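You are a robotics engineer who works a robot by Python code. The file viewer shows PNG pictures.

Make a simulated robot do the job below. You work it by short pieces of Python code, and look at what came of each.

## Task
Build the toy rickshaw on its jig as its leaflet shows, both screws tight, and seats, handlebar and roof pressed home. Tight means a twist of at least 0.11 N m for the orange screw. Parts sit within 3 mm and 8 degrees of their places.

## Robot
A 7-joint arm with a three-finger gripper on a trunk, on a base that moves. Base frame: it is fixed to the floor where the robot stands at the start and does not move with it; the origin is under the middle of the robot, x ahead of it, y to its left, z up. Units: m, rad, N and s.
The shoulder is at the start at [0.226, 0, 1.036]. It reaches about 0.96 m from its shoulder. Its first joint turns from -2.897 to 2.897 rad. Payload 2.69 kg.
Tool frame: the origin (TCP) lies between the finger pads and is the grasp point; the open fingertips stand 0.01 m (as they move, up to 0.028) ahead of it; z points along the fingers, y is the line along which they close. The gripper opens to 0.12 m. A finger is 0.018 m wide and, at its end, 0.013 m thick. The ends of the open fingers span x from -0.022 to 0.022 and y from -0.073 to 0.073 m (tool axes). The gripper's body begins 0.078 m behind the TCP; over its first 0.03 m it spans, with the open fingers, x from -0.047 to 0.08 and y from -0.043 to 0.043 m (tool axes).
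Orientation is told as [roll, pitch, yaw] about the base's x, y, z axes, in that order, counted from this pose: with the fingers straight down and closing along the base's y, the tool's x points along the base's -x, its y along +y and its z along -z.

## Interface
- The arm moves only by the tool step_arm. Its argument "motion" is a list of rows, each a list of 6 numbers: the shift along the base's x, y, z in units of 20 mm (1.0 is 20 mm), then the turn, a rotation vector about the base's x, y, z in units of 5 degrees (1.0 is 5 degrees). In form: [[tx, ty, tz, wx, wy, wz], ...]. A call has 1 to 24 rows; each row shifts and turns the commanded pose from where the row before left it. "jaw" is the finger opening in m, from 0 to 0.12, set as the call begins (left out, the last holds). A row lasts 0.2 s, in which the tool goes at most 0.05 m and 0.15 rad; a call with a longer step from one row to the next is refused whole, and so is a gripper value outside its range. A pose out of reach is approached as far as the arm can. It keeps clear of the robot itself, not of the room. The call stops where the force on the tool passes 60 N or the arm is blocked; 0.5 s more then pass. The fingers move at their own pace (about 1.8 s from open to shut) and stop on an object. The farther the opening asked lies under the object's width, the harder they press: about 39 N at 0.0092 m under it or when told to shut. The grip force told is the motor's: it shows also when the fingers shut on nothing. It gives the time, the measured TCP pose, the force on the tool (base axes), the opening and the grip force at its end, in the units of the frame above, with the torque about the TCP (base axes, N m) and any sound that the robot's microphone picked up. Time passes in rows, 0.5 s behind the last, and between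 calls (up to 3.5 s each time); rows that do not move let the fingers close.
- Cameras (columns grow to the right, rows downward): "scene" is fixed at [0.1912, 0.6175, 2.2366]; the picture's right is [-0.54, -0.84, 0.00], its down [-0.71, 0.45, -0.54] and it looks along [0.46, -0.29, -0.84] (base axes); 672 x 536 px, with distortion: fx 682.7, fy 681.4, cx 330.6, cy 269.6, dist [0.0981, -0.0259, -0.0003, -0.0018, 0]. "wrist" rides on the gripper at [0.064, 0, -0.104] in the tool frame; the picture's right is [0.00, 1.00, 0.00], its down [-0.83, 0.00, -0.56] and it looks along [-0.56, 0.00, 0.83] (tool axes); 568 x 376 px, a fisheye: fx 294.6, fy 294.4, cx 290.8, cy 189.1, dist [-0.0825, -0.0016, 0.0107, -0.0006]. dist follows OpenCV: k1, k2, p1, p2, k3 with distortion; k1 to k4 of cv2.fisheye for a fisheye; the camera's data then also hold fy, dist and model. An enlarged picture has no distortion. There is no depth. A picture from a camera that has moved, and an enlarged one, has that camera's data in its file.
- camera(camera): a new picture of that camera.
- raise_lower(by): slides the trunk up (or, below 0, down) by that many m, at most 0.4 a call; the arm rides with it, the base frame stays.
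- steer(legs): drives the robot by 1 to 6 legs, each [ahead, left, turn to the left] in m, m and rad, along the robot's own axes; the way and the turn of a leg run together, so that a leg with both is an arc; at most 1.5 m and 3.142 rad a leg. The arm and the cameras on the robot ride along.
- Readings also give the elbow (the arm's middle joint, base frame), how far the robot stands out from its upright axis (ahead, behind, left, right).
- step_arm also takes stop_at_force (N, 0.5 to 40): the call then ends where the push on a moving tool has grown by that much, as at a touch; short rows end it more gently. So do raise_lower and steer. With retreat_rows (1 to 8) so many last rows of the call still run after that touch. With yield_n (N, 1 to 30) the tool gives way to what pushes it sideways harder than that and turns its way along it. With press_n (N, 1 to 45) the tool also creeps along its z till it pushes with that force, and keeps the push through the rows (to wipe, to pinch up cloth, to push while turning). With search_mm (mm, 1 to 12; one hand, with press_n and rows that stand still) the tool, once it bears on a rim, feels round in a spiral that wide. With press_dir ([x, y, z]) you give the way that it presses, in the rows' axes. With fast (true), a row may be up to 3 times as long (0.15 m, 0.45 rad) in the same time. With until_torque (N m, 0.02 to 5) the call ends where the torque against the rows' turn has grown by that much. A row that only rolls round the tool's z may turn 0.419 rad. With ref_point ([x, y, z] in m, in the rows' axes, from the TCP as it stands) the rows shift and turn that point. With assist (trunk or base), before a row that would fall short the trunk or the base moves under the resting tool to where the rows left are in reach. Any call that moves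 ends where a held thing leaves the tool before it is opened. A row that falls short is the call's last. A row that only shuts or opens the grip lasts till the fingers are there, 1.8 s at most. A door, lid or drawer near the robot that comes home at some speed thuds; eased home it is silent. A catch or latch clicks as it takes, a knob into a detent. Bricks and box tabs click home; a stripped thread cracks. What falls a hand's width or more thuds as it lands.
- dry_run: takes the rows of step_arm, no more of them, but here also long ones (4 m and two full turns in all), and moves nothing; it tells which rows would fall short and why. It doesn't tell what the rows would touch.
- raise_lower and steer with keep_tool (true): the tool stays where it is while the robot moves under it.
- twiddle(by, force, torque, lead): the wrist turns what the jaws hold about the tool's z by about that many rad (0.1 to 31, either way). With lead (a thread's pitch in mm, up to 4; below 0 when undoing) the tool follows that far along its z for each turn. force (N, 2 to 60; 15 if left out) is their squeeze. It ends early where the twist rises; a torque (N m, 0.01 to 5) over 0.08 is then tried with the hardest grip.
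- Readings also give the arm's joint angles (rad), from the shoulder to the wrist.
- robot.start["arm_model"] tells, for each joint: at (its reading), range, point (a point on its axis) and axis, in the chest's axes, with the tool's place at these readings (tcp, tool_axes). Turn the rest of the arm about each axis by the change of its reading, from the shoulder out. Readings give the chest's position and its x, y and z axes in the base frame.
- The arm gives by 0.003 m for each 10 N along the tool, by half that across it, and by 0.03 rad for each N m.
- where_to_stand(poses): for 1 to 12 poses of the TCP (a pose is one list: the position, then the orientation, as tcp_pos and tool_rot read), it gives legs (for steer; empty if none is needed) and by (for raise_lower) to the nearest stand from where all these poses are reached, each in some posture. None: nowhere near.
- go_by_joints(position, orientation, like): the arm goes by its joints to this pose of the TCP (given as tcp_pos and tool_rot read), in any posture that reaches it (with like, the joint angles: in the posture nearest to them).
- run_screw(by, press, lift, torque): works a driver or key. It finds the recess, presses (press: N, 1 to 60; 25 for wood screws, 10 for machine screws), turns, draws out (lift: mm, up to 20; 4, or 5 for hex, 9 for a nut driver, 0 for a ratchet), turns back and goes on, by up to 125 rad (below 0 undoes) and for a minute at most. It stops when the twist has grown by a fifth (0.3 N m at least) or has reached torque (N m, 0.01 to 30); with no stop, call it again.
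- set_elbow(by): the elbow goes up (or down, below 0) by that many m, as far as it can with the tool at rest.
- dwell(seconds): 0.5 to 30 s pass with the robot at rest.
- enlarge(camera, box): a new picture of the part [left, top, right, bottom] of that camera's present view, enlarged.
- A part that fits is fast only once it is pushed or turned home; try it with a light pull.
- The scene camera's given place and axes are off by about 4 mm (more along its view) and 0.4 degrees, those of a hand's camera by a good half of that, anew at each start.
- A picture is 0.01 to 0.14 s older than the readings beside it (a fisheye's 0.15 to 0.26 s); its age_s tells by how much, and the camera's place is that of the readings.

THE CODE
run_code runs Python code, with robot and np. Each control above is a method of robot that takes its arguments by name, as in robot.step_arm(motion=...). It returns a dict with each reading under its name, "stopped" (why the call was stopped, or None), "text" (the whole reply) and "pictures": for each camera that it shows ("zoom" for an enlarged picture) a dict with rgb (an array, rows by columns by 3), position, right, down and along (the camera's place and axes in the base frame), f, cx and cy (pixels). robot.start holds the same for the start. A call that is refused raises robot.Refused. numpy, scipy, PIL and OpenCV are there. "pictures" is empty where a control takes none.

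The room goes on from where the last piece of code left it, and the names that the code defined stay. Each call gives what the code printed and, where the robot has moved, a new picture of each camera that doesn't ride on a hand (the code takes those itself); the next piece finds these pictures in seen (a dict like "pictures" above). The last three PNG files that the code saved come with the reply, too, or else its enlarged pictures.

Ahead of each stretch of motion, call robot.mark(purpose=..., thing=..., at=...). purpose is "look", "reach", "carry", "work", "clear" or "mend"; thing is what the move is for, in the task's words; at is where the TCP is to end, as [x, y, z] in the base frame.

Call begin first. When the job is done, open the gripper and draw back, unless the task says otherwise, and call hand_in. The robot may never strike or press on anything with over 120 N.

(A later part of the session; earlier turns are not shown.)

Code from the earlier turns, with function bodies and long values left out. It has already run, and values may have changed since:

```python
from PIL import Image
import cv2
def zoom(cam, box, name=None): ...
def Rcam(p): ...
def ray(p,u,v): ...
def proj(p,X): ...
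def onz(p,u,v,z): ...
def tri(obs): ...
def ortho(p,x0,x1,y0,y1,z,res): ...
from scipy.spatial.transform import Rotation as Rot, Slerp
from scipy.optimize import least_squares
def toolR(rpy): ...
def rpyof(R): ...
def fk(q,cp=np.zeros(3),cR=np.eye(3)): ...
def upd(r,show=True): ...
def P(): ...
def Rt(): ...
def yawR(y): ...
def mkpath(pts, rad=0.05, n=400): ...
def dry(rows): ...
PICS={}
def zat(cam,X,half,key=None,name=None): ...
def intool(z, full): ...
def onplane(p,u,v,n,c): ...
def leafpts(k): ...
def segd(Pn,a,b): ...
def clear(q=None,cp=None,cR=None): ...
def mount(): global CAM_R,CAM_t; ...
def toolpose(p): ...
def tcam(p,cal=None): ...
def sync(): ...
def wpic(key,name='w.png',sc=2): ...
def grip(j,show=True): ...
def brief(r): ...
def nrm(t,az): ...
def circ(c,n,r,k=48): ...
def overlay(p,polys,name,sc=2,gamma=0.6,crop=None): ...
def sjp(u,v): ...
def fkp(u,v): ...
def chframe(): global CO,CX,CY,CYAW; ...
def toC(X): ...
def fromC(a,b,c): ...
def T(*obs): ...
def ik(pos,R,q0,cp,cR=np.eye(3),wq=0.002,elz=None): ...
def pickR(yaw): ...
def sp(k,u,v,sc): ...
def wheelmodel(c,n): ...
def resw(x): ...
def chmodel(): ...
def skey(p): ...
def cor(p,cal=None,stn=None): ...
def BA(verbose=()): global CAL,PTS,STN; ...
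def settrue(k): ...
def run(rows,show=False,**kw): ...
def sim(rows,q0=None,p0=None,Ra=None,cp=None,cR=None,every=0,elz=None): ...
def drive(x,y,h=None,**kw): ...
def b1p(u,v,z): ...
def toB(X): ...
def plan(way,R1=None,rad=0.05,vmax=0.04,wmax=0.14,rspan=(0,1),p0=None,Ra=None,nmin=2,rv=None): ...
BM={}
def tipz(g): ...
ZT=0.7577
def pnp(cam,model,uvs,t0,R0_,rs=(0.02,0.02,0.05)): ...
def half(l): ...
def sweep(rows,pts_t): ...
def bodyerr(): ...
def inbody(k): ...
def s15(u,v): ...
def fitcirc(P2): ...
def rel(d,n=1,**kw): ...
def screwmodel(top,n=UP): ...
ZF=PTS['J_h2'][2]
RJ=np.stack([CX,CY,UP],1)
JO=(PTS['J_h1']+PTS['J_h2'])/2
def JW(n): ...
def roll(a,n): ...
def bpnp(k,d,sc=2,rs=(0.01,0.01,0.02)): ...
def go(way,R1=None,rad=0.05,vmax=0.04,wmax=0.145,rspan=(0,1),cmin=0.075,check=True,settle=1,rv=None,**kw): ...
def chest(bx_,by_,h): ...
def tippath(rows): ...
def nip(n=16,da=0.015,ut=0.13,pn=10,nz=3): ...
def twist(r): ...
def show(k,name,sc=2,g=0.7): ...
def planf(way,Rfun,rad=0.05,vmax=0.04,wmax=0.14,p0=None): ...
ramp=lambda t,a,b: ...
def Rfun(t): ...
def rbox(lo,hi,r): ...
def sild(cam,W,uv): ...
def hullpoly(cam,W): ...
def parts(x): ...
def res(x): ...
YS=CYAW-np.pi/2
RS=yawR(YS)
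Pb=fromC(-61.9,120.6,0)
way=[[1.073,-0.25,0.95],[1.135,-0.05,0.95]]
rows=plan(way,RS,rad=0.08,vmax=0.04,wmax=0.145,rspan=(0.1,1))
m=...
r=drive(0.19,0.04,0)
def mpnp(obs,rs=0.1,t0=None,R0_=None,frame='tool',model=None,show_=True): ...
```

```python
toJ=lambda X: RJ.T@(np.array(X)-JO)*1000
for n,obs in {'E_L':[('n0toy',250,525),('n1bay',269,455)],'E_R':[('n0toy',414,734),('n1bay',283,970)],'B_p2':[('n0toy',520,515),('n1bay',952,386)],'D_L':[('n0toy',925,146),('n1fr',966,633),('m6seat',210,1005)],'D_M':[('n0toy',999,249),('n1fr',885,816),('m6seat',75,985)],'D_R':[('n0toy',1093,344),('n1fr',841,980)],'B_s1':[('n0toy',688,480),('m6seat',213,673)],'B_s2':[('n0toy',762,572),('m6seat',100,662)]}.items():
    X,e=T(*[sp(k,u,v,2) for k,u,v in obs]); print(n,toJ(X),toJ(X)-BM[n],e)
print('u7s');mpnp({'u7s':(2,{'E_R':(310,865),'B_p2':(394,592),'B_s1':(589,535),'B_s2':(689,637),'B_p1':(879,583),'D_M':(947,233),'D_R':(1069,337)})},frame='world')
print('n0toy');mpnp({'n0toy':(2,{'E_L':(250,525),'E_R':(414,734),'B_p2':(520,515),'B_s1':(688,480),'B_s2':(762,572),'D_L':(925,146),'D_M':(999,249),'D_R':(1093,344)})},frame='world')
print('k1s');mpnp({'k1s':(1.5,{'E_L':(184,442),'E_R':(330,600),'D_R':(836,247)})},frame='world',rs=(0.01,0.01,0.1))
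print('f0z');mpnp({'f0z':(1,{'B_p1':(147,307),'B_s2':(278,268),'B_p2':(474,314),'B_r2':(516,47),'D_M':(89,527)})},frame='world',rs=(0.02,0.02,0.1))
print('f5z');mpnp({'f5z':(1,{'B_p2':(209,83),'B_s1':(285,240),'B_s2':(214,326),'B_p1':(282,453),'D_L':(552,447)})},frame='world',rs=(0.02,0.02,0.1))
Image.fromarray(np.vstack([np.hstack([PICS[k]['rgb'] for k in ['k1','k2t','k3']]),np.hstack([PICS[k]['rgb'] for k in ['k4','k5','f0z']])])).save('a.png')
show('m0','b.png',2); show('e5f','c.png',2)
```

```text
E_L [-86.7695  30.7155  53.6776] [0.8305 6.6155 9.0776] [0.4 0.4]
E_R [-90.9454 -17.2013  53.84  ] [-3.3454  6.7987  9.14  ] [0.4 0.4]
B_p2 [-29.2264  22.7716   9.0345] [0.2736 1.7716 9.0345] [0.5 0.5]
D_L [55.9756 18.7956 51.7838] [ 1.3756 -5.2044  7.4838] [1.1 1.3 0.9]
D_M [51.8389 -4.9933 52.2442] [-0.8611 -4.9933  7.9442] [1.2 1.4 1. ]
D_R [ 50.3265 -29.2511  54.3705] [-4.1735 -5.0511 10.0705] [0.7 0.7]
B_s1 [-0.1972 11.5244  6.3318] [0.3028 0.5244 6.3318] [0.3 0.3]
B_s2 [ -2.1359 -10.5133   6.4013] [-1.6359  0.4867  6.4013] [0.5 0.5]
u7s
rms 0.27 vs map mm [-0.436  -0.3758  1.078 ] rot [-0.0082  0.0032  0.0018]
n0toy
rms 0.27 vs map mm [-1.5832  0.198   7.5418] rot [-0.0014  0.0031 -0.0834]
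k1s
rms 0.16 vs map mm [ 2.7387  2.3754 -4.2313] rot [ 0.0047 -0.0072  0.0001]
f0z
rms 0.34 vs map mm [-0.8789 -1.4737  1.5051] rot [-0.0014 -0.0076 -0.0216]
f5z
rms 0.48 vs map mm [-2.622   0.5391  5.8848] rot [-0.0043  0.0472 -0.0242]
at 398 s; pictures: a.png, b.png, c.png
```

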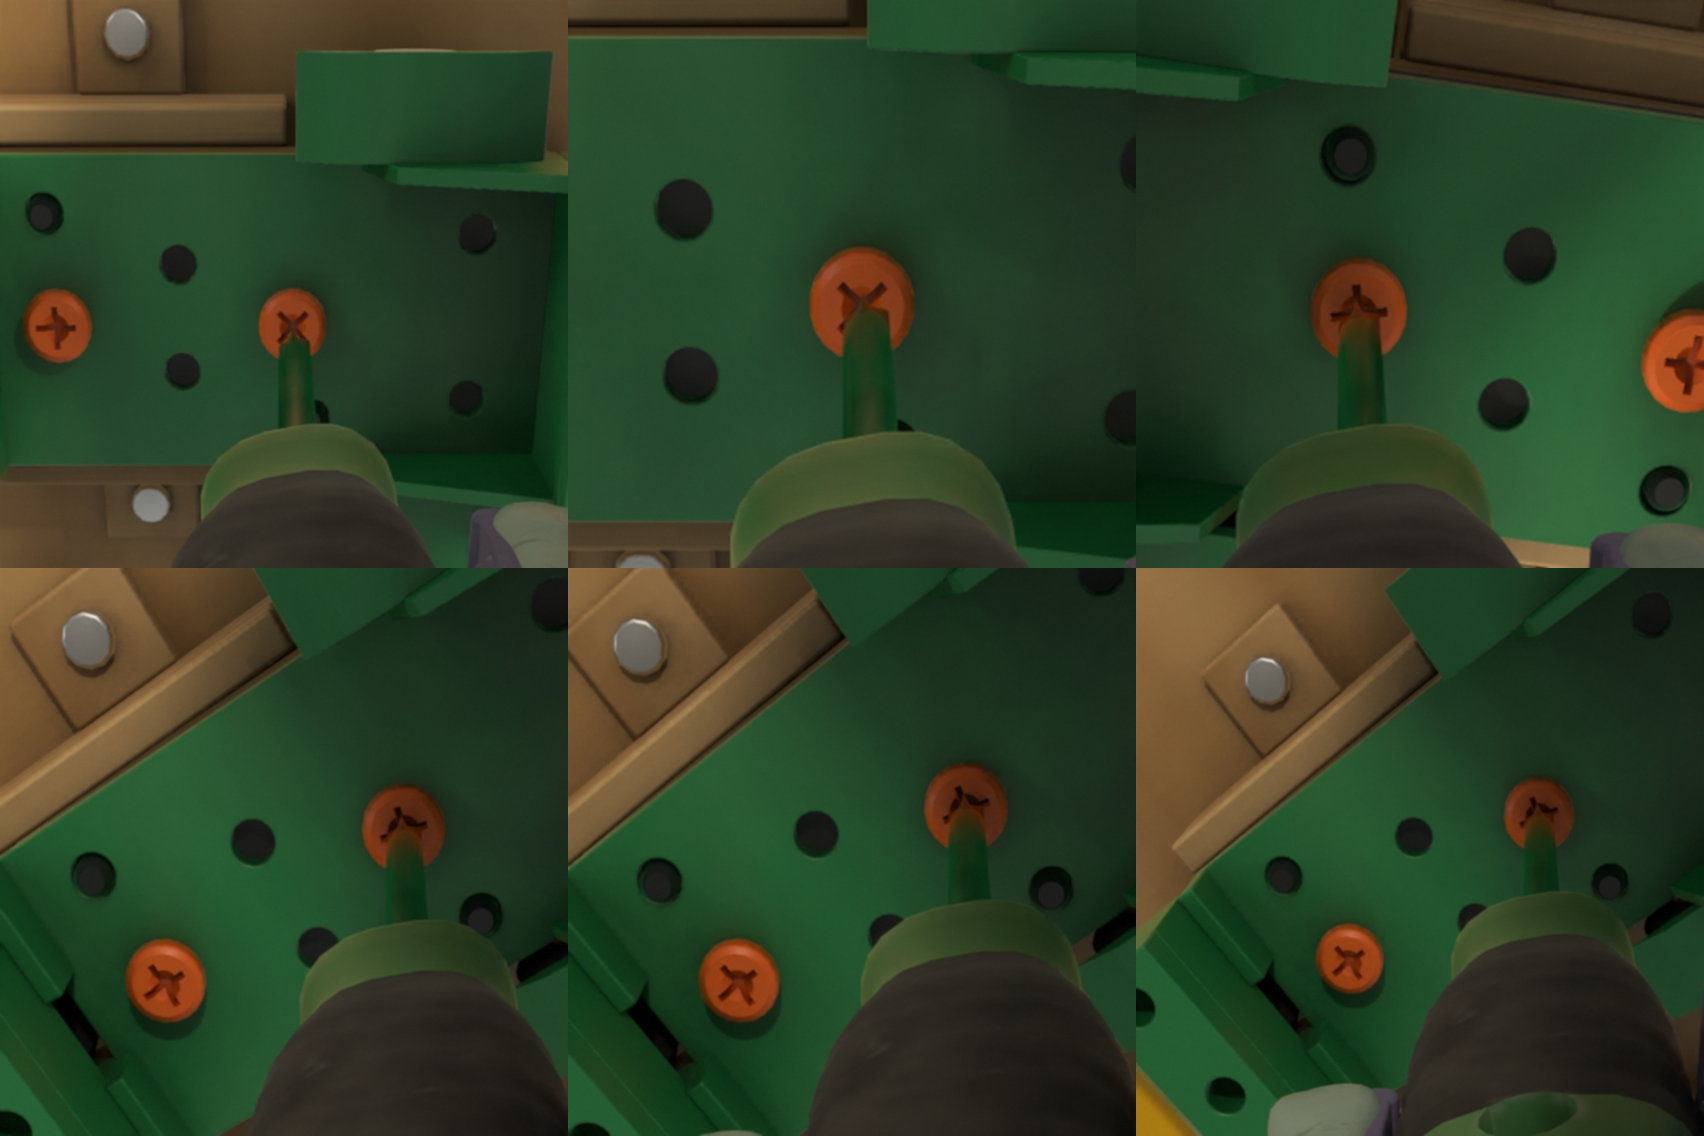

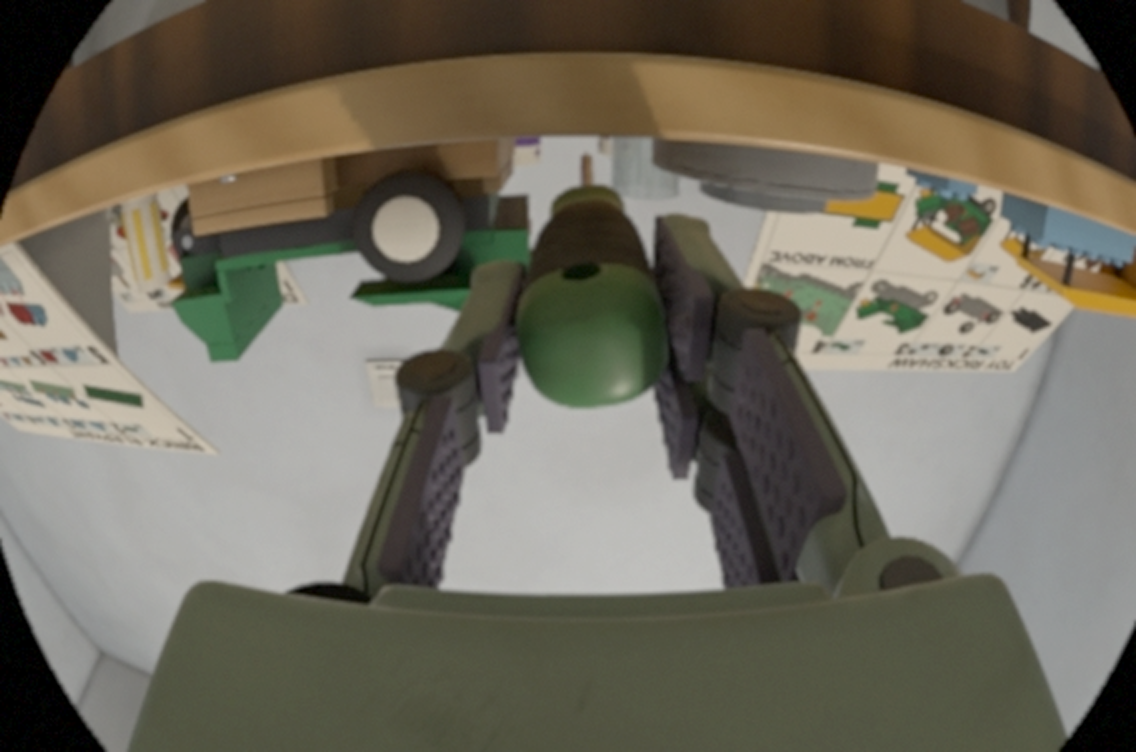

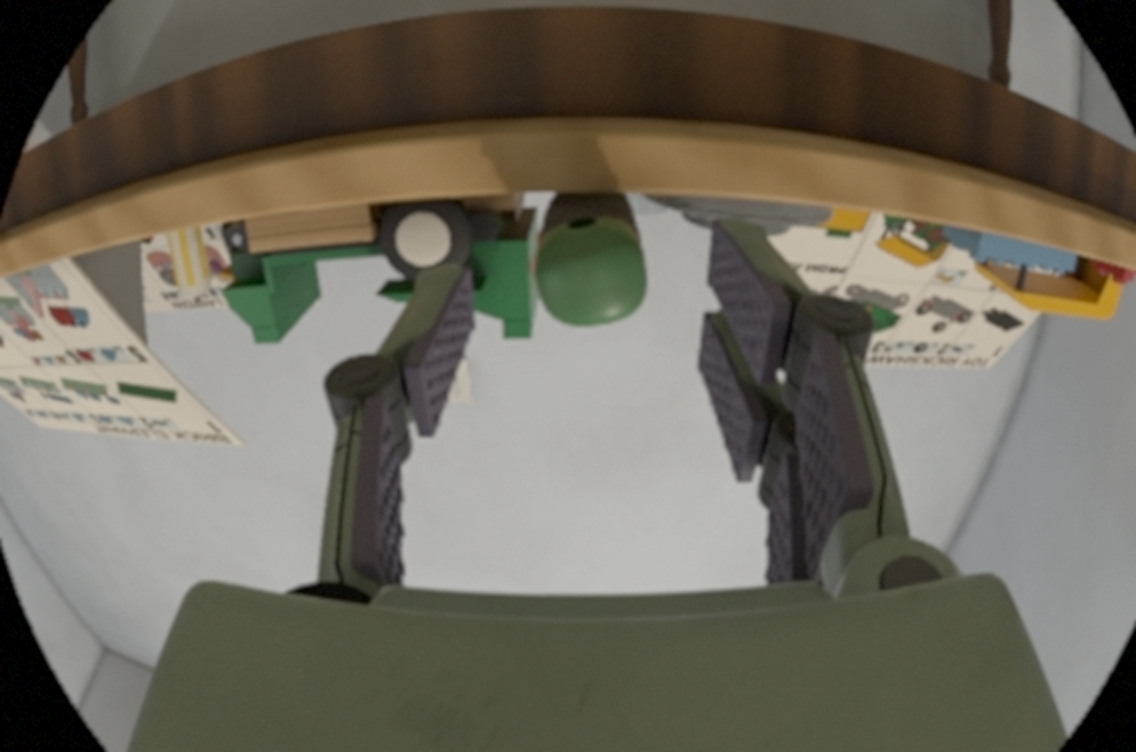

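```python
print(JO,CO,Rot.from_matrix(RJ).as_rotvec())
for k in ['sj','sj2','sj3','u7s','n0toy']: print(k,PICS[k]['f'])
zat('scene',JW([-10,0,15]),48,'n1toy')
show('sj','a.png',2); show('n1toy','b.png',2); show('k1','c.png',2)
```

```text
[ 0.8137 -0.0002  0.8002] [ 0.814  -0.0004  0.7944] [-0.     0.    -1.483]
sj 4585.4
sj2 4580.8
sj3 4164.3
u7s 5726.0
n0toy 4761.8
at 398 s; pictures: a.png, b.png, c.png
```

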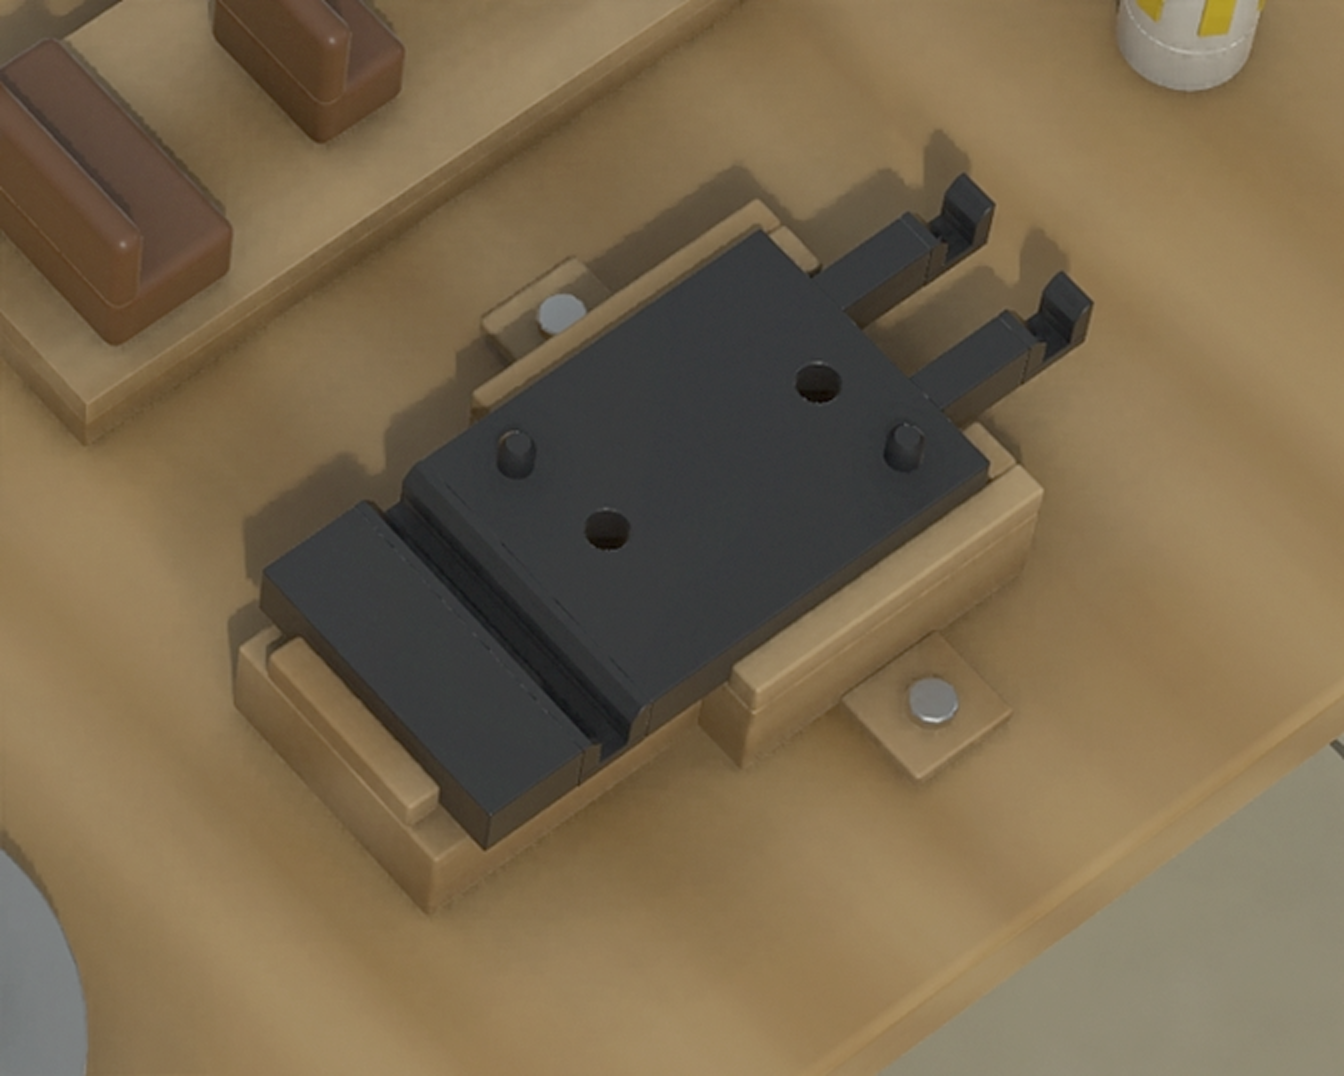

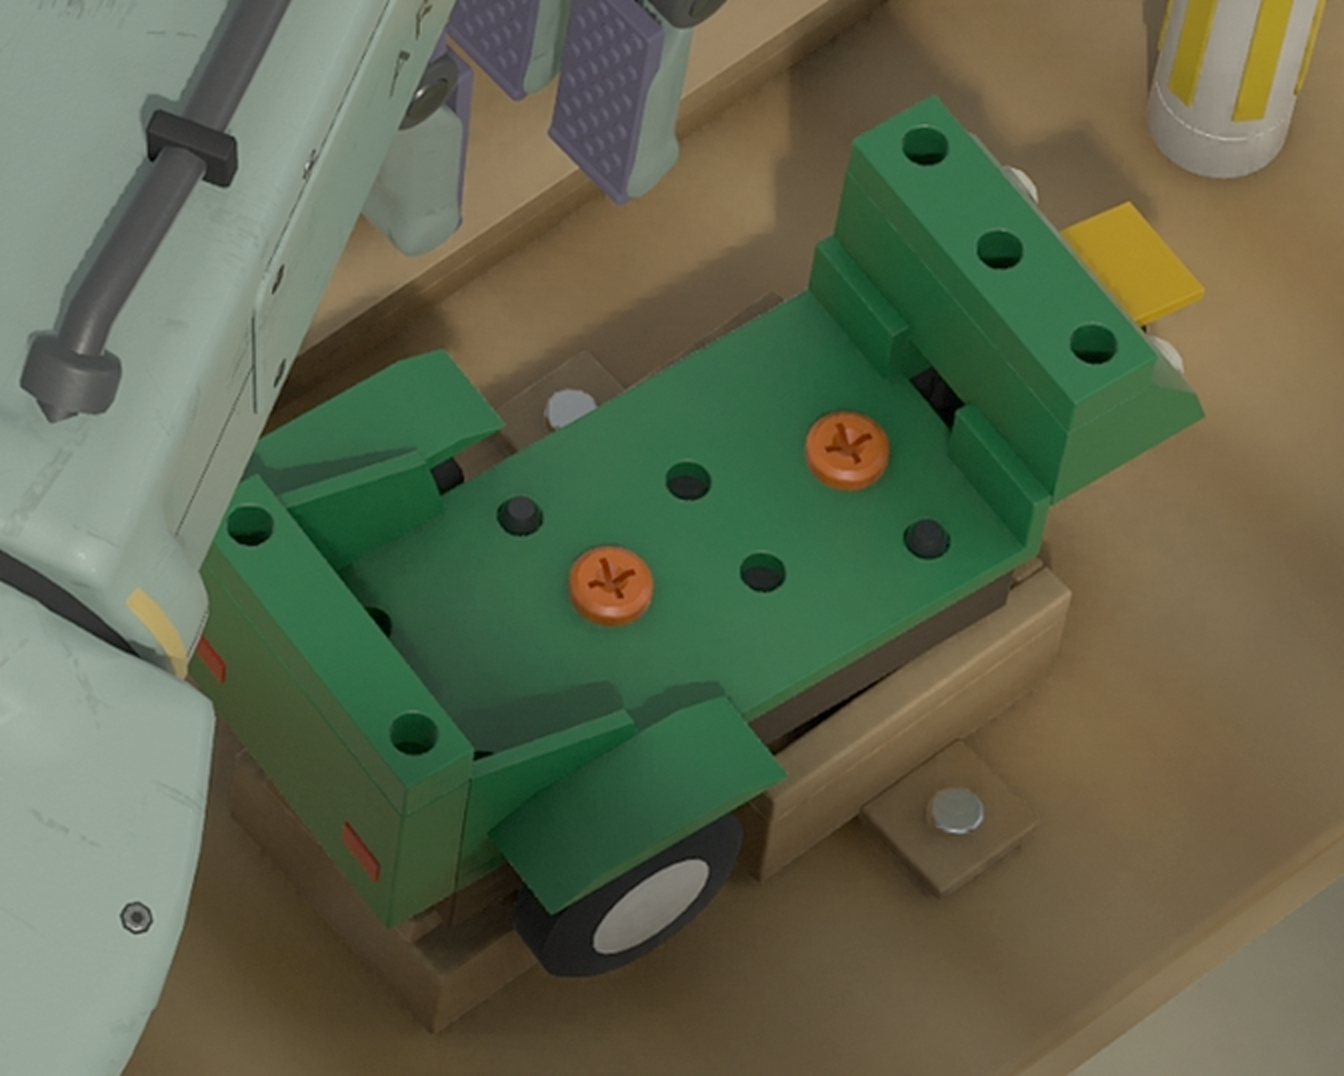

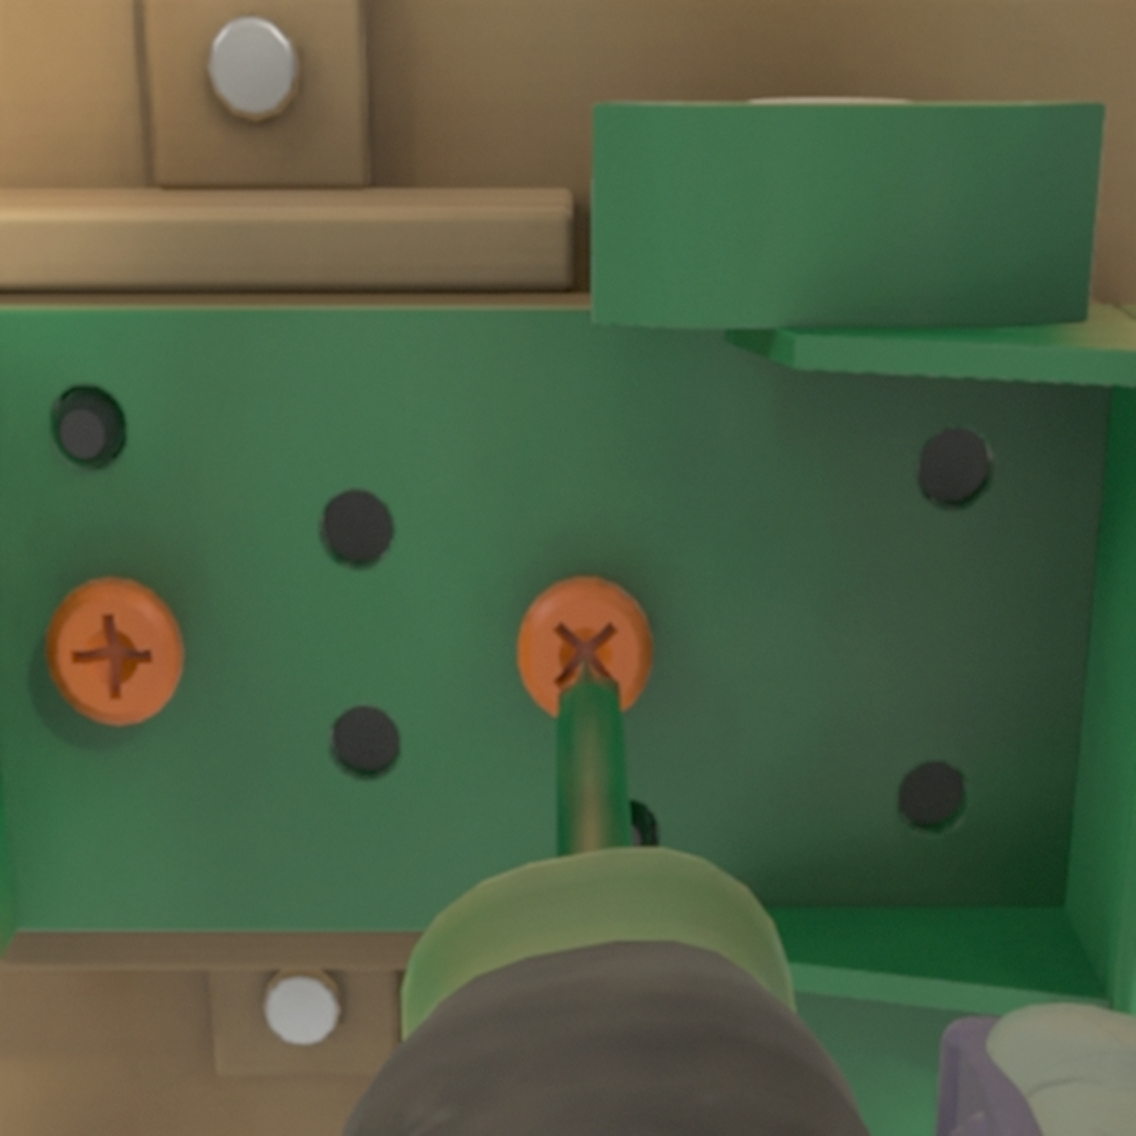

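```python
def oz(k,u,v,z,sc=2): return onz(cor(k),(u+.5)/sc-.5,(v+.5)/sc-.5,z)
for k,p1,p2,dz in [('sj',(907,434),(517,441),0),('u7s',(880,574),(396,581),0),('n1toy',(928,530),(522,506),0.006)]:
    a=toJ(oz(k,*p1,ZF+0.002+dz)); b=toJ(oz(k,*p2,ZF+0.002+dz)); print(k,a,b,(a+b)/2,np.arctan2(*(a-b)[[1,0]]))
# cheek height from sj
A=oz('sj',746,766,ZT); print(toJ(A))
for uv in [(750,712),(751,694)]:
    o,d=ray(cor('sj'),(uv[0]+.5)/2-.5,(uv[1]+.5)/2-.5); s_=((A-o)[:2]@d[:2])/(d[:2]@d[:2]); print(toJ(o+d*s_))
tb,Rb=mpnp({'n1bay':(2,{'E_L':(269,455),'E_R':(283,970),'B_r1':(592,396),'B_p2':(952,386)}),'n1fr':(2,{'B_p2':(230,475),'D_L':(966,633),'D_M':(885,816),'D_R':(841,980)})})
Wg=P()+Rt()@(tb+Rb@np.array([-87.0,0,44.6])/1000); print(Wg,toJ(Wg))
```

```text
sj [ 27.6678 -20.8868   1.994 ] [-29.4449  21.1939   1.994 ] [-0.8886  0.1535  1.994 ] -0.6350010757155685
u7s [ 27.7599 -20.6461   1.994 ] [-28.8193  21.3953   1.994 ] [-0.5297  0.3746  1.994 ] -0.6390419257246134
n1toy [ 25.147  -22.2891   7.994 ] [-27.763   24.5731   7.994 ] [-1.308  1.142  7.994] -0.724855504693104
[-21.274  -39.0682 -42.4616]
[-22.0429 -38.1172 -22.6388]
[-22.3334 -37.7594 -16.1403]
rms 0.36 vs map mm [-1.1595 -0.7742  9.8954] rot [ 0.0012  0.0006 -0.0869]
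[0.8127 0.0879 0.8547] [-87.8073   6.7234  54.5508]
at 398 s; pictures: none, as the robot has not moved
```

```python
Pg=np.array([Wg[0],Wg[1],0.858]); Rg=yawR(YS-0.087)
robot.mark(purpose='mend',thing='rickshaw (back into its jig)',at=Pg.tolist())
r=go([Pg+[0,0,0.062],Pg+[0,0,0.03]],Rg,rad=0.02,vmax=0.025,settle=0,jaw=0.03)
r=go([Pg],Rg,vmax=0.008,check=False,stop_at_force=4)
wpic('n2','w.png'); zat('wrist',JW([-10,20,10]),110,'n2z'); show('n2z','a.png',2)
zat('scene',JW([-10,0,15]),48,'n2toy'); show('n2toy','b.png',2)
```

```text
4 [0.8127 0.0879 0.888 ] [-1.2   1.67  1.39  2.12 -1.75 -1.68  2.19] 0.0 elb [0.58 0.36 1.08] {'rick': 0.223, 'ele': 0.3, 'lan': 0.476}
rows 5 emax 0.0 cmin 0.223
{'stopped': None, 't': 399.2, 'tcp_pos': [0.8121, 0.0891, 0.89], 'tool_rot': [0.003, 0.0, -3.137], 'force': [0.4, 0.4, 0.5], 'moment': [0.02, 0.01, -0.01], 'finger_gap': 0.03, 'grip_force': 0.1, 'joint angles': [-1.201, 1.66, 1.379, 2.121, -1.751, -1.684, 2.189], 'elbow': [0.5765, 0.3573, 1.0774]} []
{'stopped': None, 't': 401.0, 'tcp_pos': [0.8109, 0.0879, 0.8588], 'tool_rot': [-0.003, 0.005, 3.14], 'force': [-0.4, 0.3, 0.0], 'moment': [0.0, -0.01, -0.01], 'finger_gap': 0.03, 'grip_force': 0.1, 'joint angles': [-1.204, 1.627, 1.447, 2.147, -1.679, -1.644, 2.185], 'elbow': [0.5774, 0.3636, 1.0647]} []
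at 401 s; pictures: scene, w.png, a.png, b.png
```

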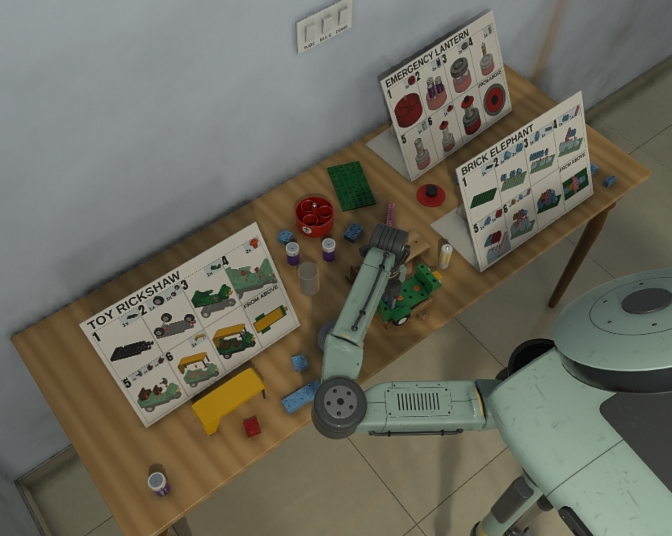

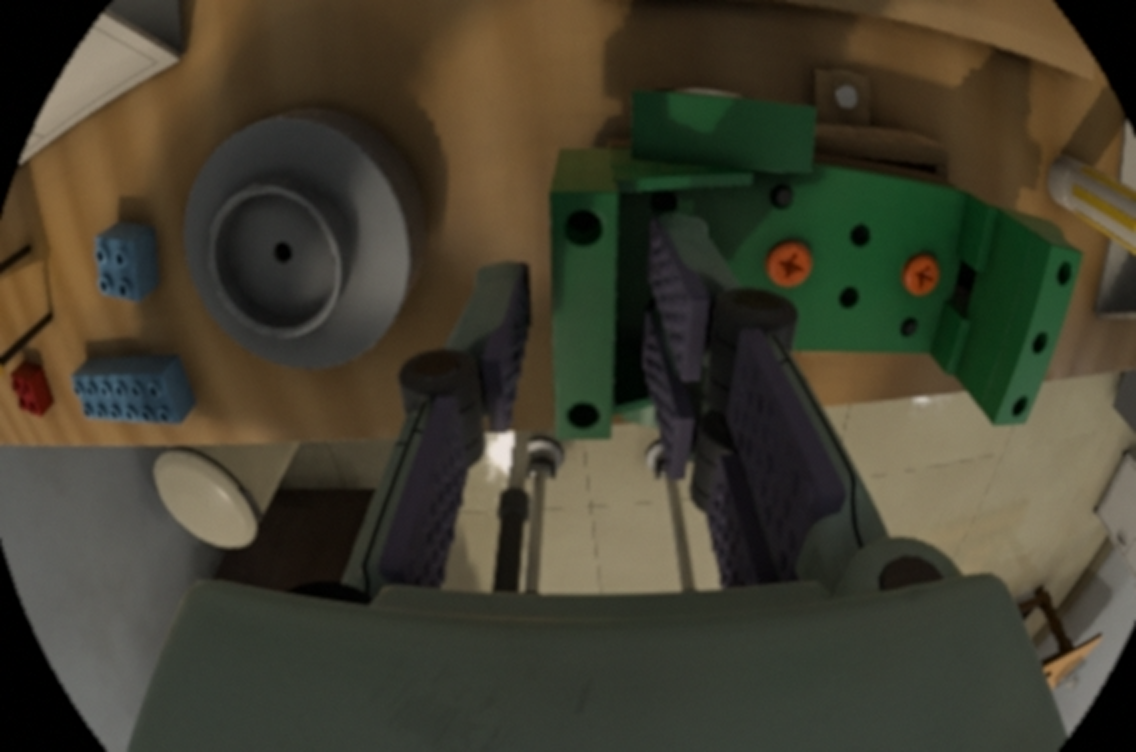

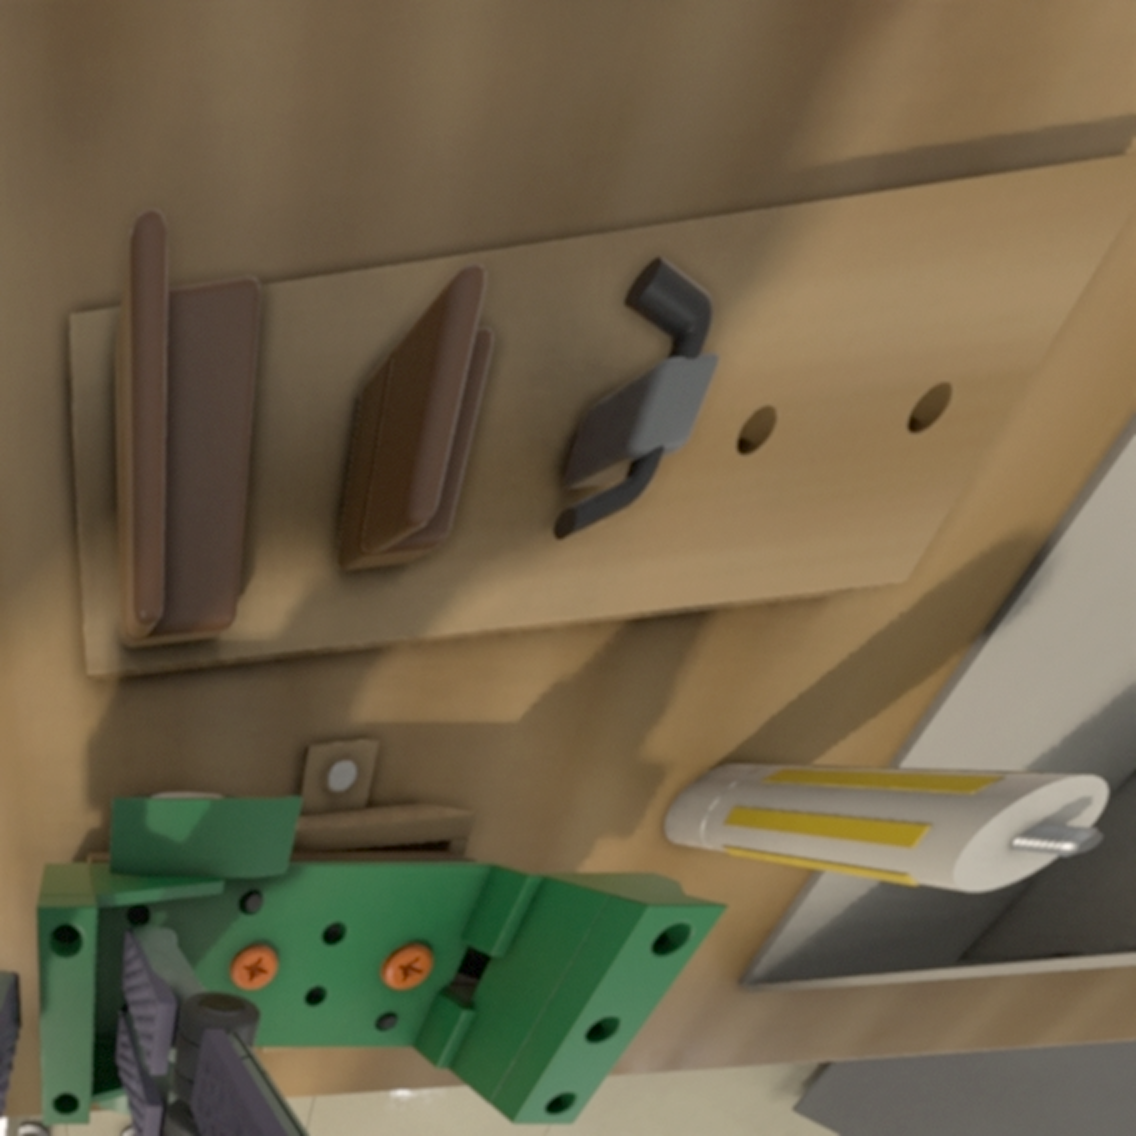

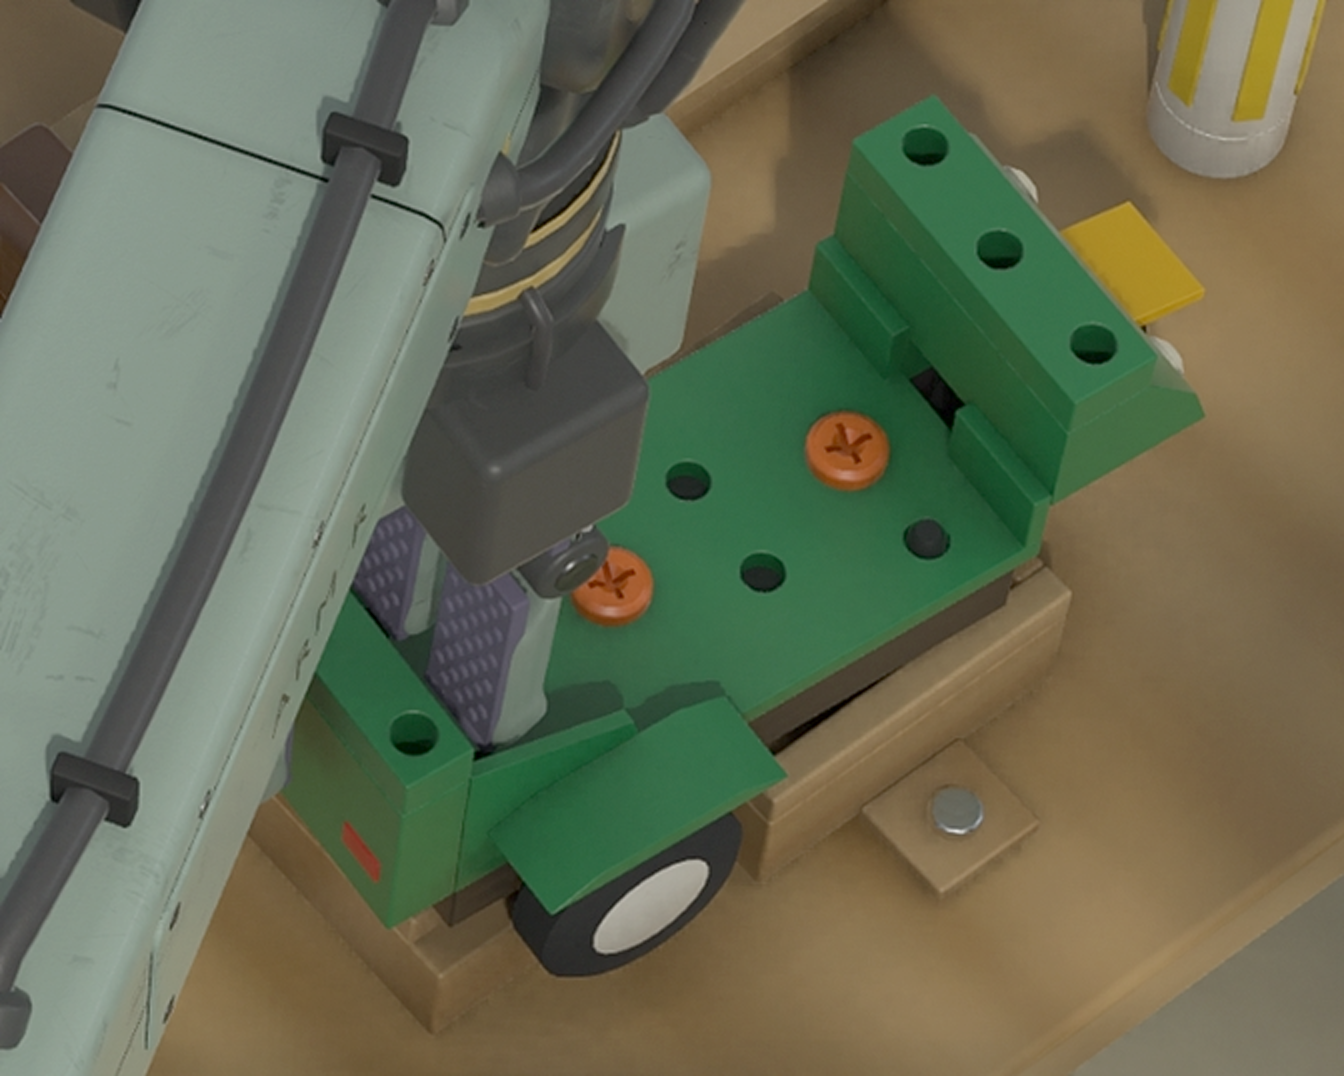

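```python
REF={'E_R':(414,734),'B_s1':(688,480),'B_s2':(762,572),'B_p1':(927,539),'D_L':(925,146),'D_M':(999,249),'D_R':(1093,344)}
def track(k,names,guess,ref='n2toy',w=14,sr=14):
    A=cv2.cvtColor(PICS[ref]['rgb'],cv2.COLOR_RGB2GRAY).astype(np.float32); B=cv2.cvtColor(PICS[k]['rgb'],cv2.COLOR_RGB2GRAY).astype(np.float32); out={}
    for n in names:
        u,v=(np.array(REF[n])+.5)/2-.5; tp=cv2.getRectSubPix(A,(2*w+1,2*w+1),(u,v)); g=np.round(guess[n]).astype(int)
        S=cv2.getRectSubPix(B,(2*(w+sr)+1,)*2,(float(g[0]),float(g[1]))); m=cv2.matchTemplate(S,tp,cv2.TM_CCOEFF_NORMED); j,i=np.unravel_index(m.argmax(),m.shape)
        if m.max()<0.8 or min(i,j)==0 or max(i,j)==2*sr: print('lost',n,m.max()); continue
        di=(m[j,i-1]-m[j,i+1])/2/(m[j,i-1]-2*m[j,i]+m[j,i+1]); dj=(m[j-1,i]-m[j+1,i])/2/(m[j-1,i]-2*m[j,i]+m[j+1,i]); out[n]=(g[0]+i+di-sr,g[1]+j+dj-sr)
    return out
def planar(k,d,dz):
    W=np.array([toJ(onz(cor(k),*uv,ZF+(BM[n][2]+dz)/1000)) for n,uv in d.items()])[:,:2]; M=np.array([BM[n][:2] for n in d])
    a=M-M.mean(0); b=W-W.mean(0); th=np.arctan2((a[:,0]*b[:,1]-a[:,1]*b[:,0]).sum(),(a*b).sum()); Rz=np.array([[np.cos(th),-np.sin(th)],[np.sin(th),np.cos(th)]]); t=W.mean(0)-Rz@M.mean(0)
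    return np.r_[t,th,np.abs(M@Rz.T+t-W).max()]
def toypose(k,dz,g=(0,0,0)):
    zat('scene',JW([-10,0,15]),48,k); Rz=Rot.from_rotvec([0,0,g[2]]).as_matrix()
    d=track(k,REF,{n:proj(cor(k),JW(Rz@BM[n]+[g[0],g[1],dz]))[0] for n in REF}); x=planar(k,d,dz); print(k,'X,Y,yaw,res',x); mpnp({k:(1,d)},frame='world'); return x
u7={n:(np.array(uv)+.5)/2-.5 for n,uv in {'E_R':(310,865),'B_s1':(589,535),'B_s2':(689,637),'B_p1':(879,583),'D_M':(947,233),'D_R':(1069,337)}.items()}
print('seated ref',planar('u7s',u7,0))
x0=toypose('n3toy',6.3,(-1,1,-0.085))
r=grip(0.0,False); brief(r); sync()
x1=toypose('n4toy',6.3,x0)
```

```text
seated ref [0.2443 0.1912 0.0012 0.3709]
n3toy X,Y,yaw,res [-0.8665  0.5862 -0.0837  0.3587]
rms 0.31 vs map mm [-2.5034 -0.6863  9.3573] rot [-0.0047  0.003  -0.083 ]
{'stopped': None, 't': 401.9, 'tcp_pos': [0.8109, 0.088, 0.8587], 'tool_rot': [-0.005, 0.005, 3.14], 'force': [-0.6, 0.6, -0.3], 'moment': [-0.02, 0.01, 0.05], 'finger_gap': 0.0137, 'grip_force': 39.0, 'joint angles': [-1.204, 1.627, 1.447, 2.147, -1.679, -1.644, 2.185], 'elbow': [0.5774, 0.3636, 1.0647]} ['mean force: [0.18, 0.08, -0.22]']
n4toy X,Y,yaw,res [ 0.2696  0.4095 -0.0847  0.4054]
rms 0.32 vs map mm [-1.6381 -1.0828  9.8932] rot [-0.005   0.0033 -0.0838]
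at 402 s; pictures: scene, 638_zoom.png, 642_zoom.png
```

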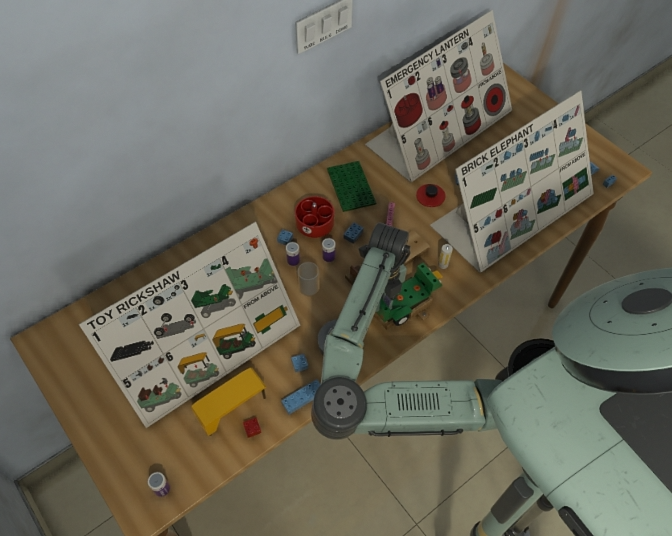

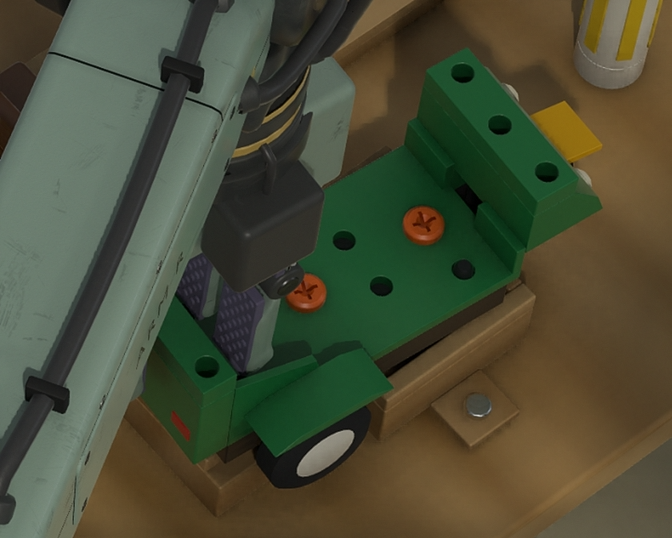

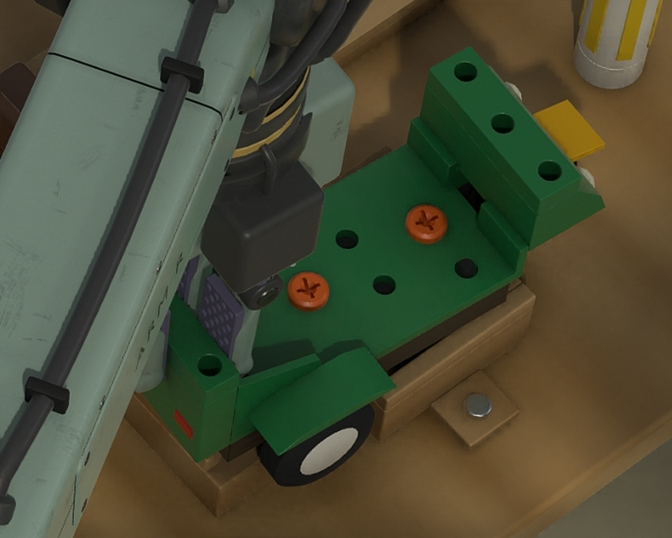

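```python
XT=np.array([-0.1,0.0,0.005])
def toymove(x,n=5,dz=0,**kw):
    c0=JW([x[0],x[1],0]); c1=JW([XT[0],XT[1],0]); Rz=Rot.from_rotvec([0,0,XT[2]-x[2]]).as_matrix()
    p1=c1+Rz@(P()-c0)+[0,0,dz]; d=p1-P(); print('shift',d*1000)
    rows=[list(d/0.02/n)+[0,0,(XT[2]-x[2])/n/np.radians(5)]]*n+[[0]*6]*2
    r=run(rows,**kw); brief(r); sync(); return r
toymove(x1,5)
x2=toypose('n5toy',6.3,XT); show('n5toy','a.png',2)
```

```text
shift [-8.3502 -0.2148  0.    ]
{'stopped': None, 't': 403.4, 'tcp_pos': [0.803, 0.0867, 0.8574], 'tool_rot': [-0.011, 0.003, -3.056], 'force': [0.7, -0.2, 0.1], 'moment': [0.16, -0.08, 0.01], 'finger_gap': 0.0137, 'grip_force': 38.4, 'joint angles': [-1.213, 1.63, 1.445, 2.171, -1.682, -1.648, 2.084], 'elbow': [0.5707, 0.3623, 1.0651]} ['mean force: [0.04, -0.42, -0.11]']
lost B_s1 0.7130617
n5toy X,Y,yaw,res [-0.1654  0.1524 -0.0014  0.5601]
rms 0.3 vs map mm [-2.2673 -1.4121  9.8754] rot [-0.0069  0.011   0.0022]
at 403 s; pictures: scene, a.png
```

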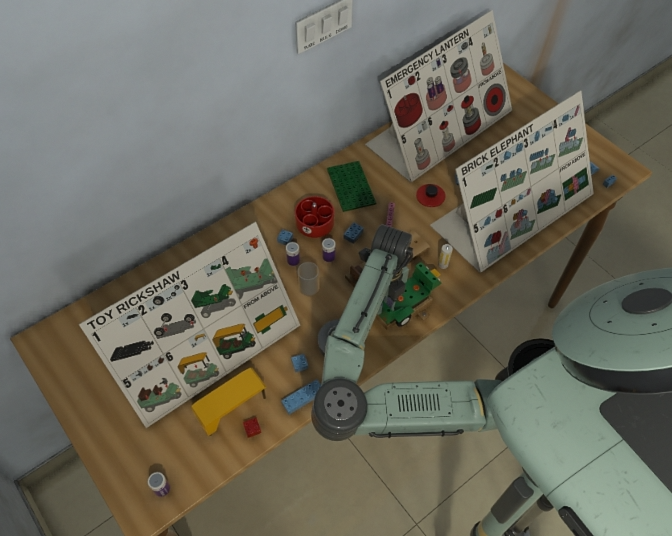

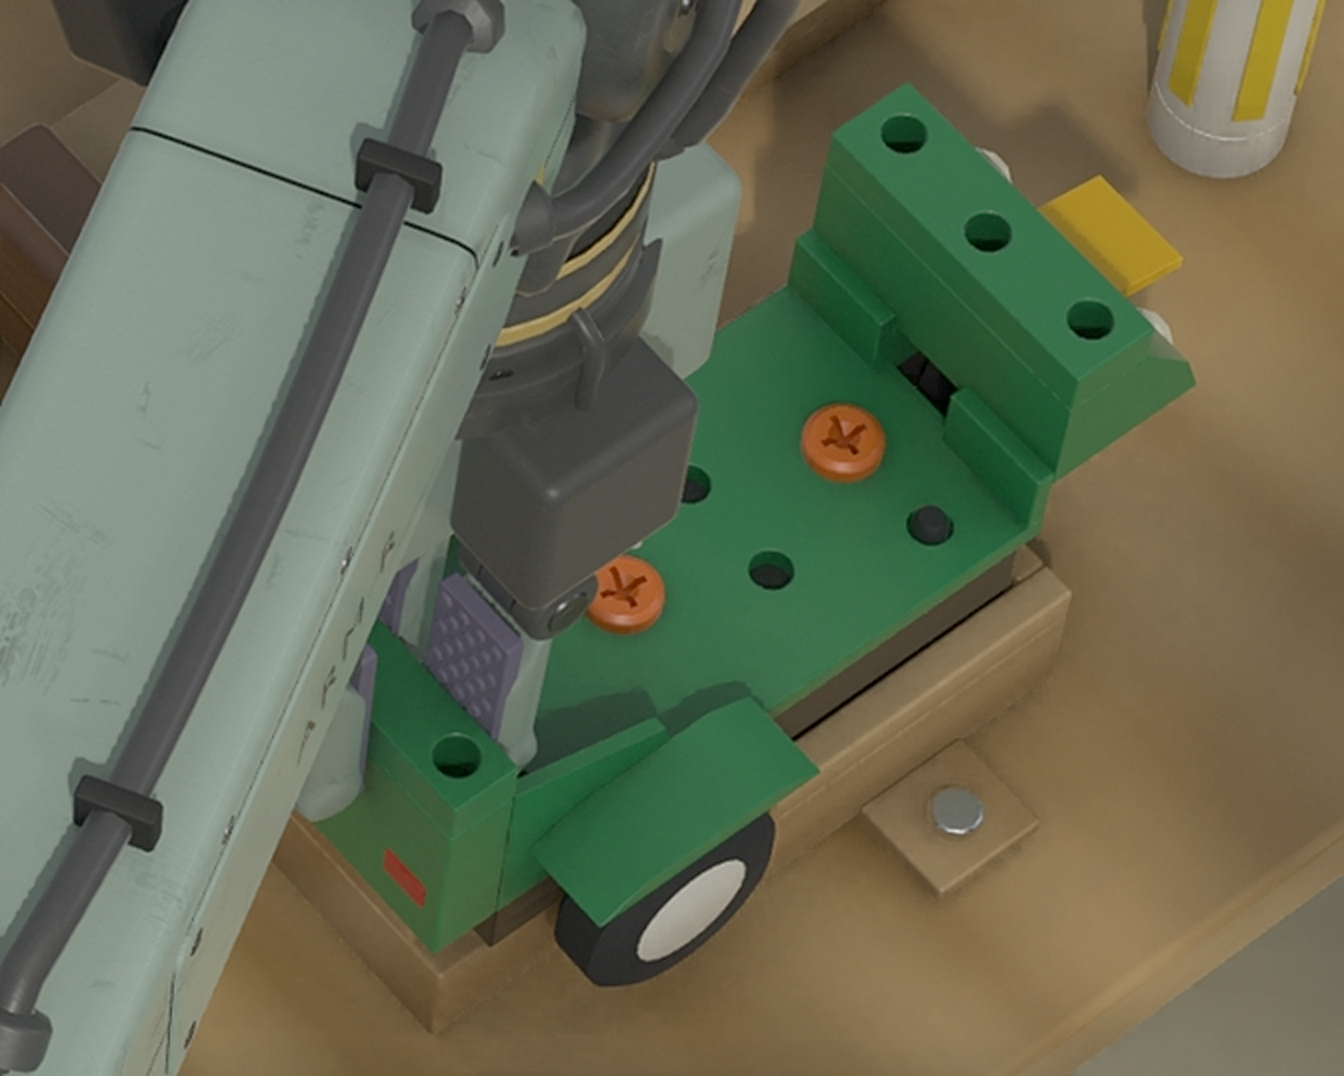

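```python
r=run([[0,0,-0.0015/0.02,0,0,0]]*5+[[0]*6]*2,stop_at_force=5); brief(r); sync()
x3=toypose('n6toy',0,XT); show('n6toy','a.png',2)
```

```text
{'stopped': "stopped in row 3: the force on the tool changed by as much as was asked; the commanded pose now lies on the row's line, as far along as the tool got", 't': 404.6, 'tcp_pos': [0.8017, 0.0872, 0.8581], 'tool_rot': [-0.016, 0.004, -3.056], 'force': [-0.5, 0.9, -2.6], 'moment': [0.19, 0.0, -0.04], 'finger_gap': 0.0137, 'grip_force': 38.5, 'joint angles': [-1.211, 1.63, 1.445, 2.173, -1.681, -1.651, 2.079], 'elbow': [0.5721, 0.3633, 1.0648]} ["stopped in row 3: the force on the tool changed by as much as was asked; the commanded pose now lies on the row's line, as far along as the tool got"]
lost B_s1 0.6641655
n6toy X,Y,yaw,res [ 2.3911  1.7872 -0.0029  0.7186]
rms 0.31 vs map mm [-2.6205 -1.9456  9.2009] rot [-0.0059  0.0183  0.0031]
at 405 s; pictures: scene, a.png
```

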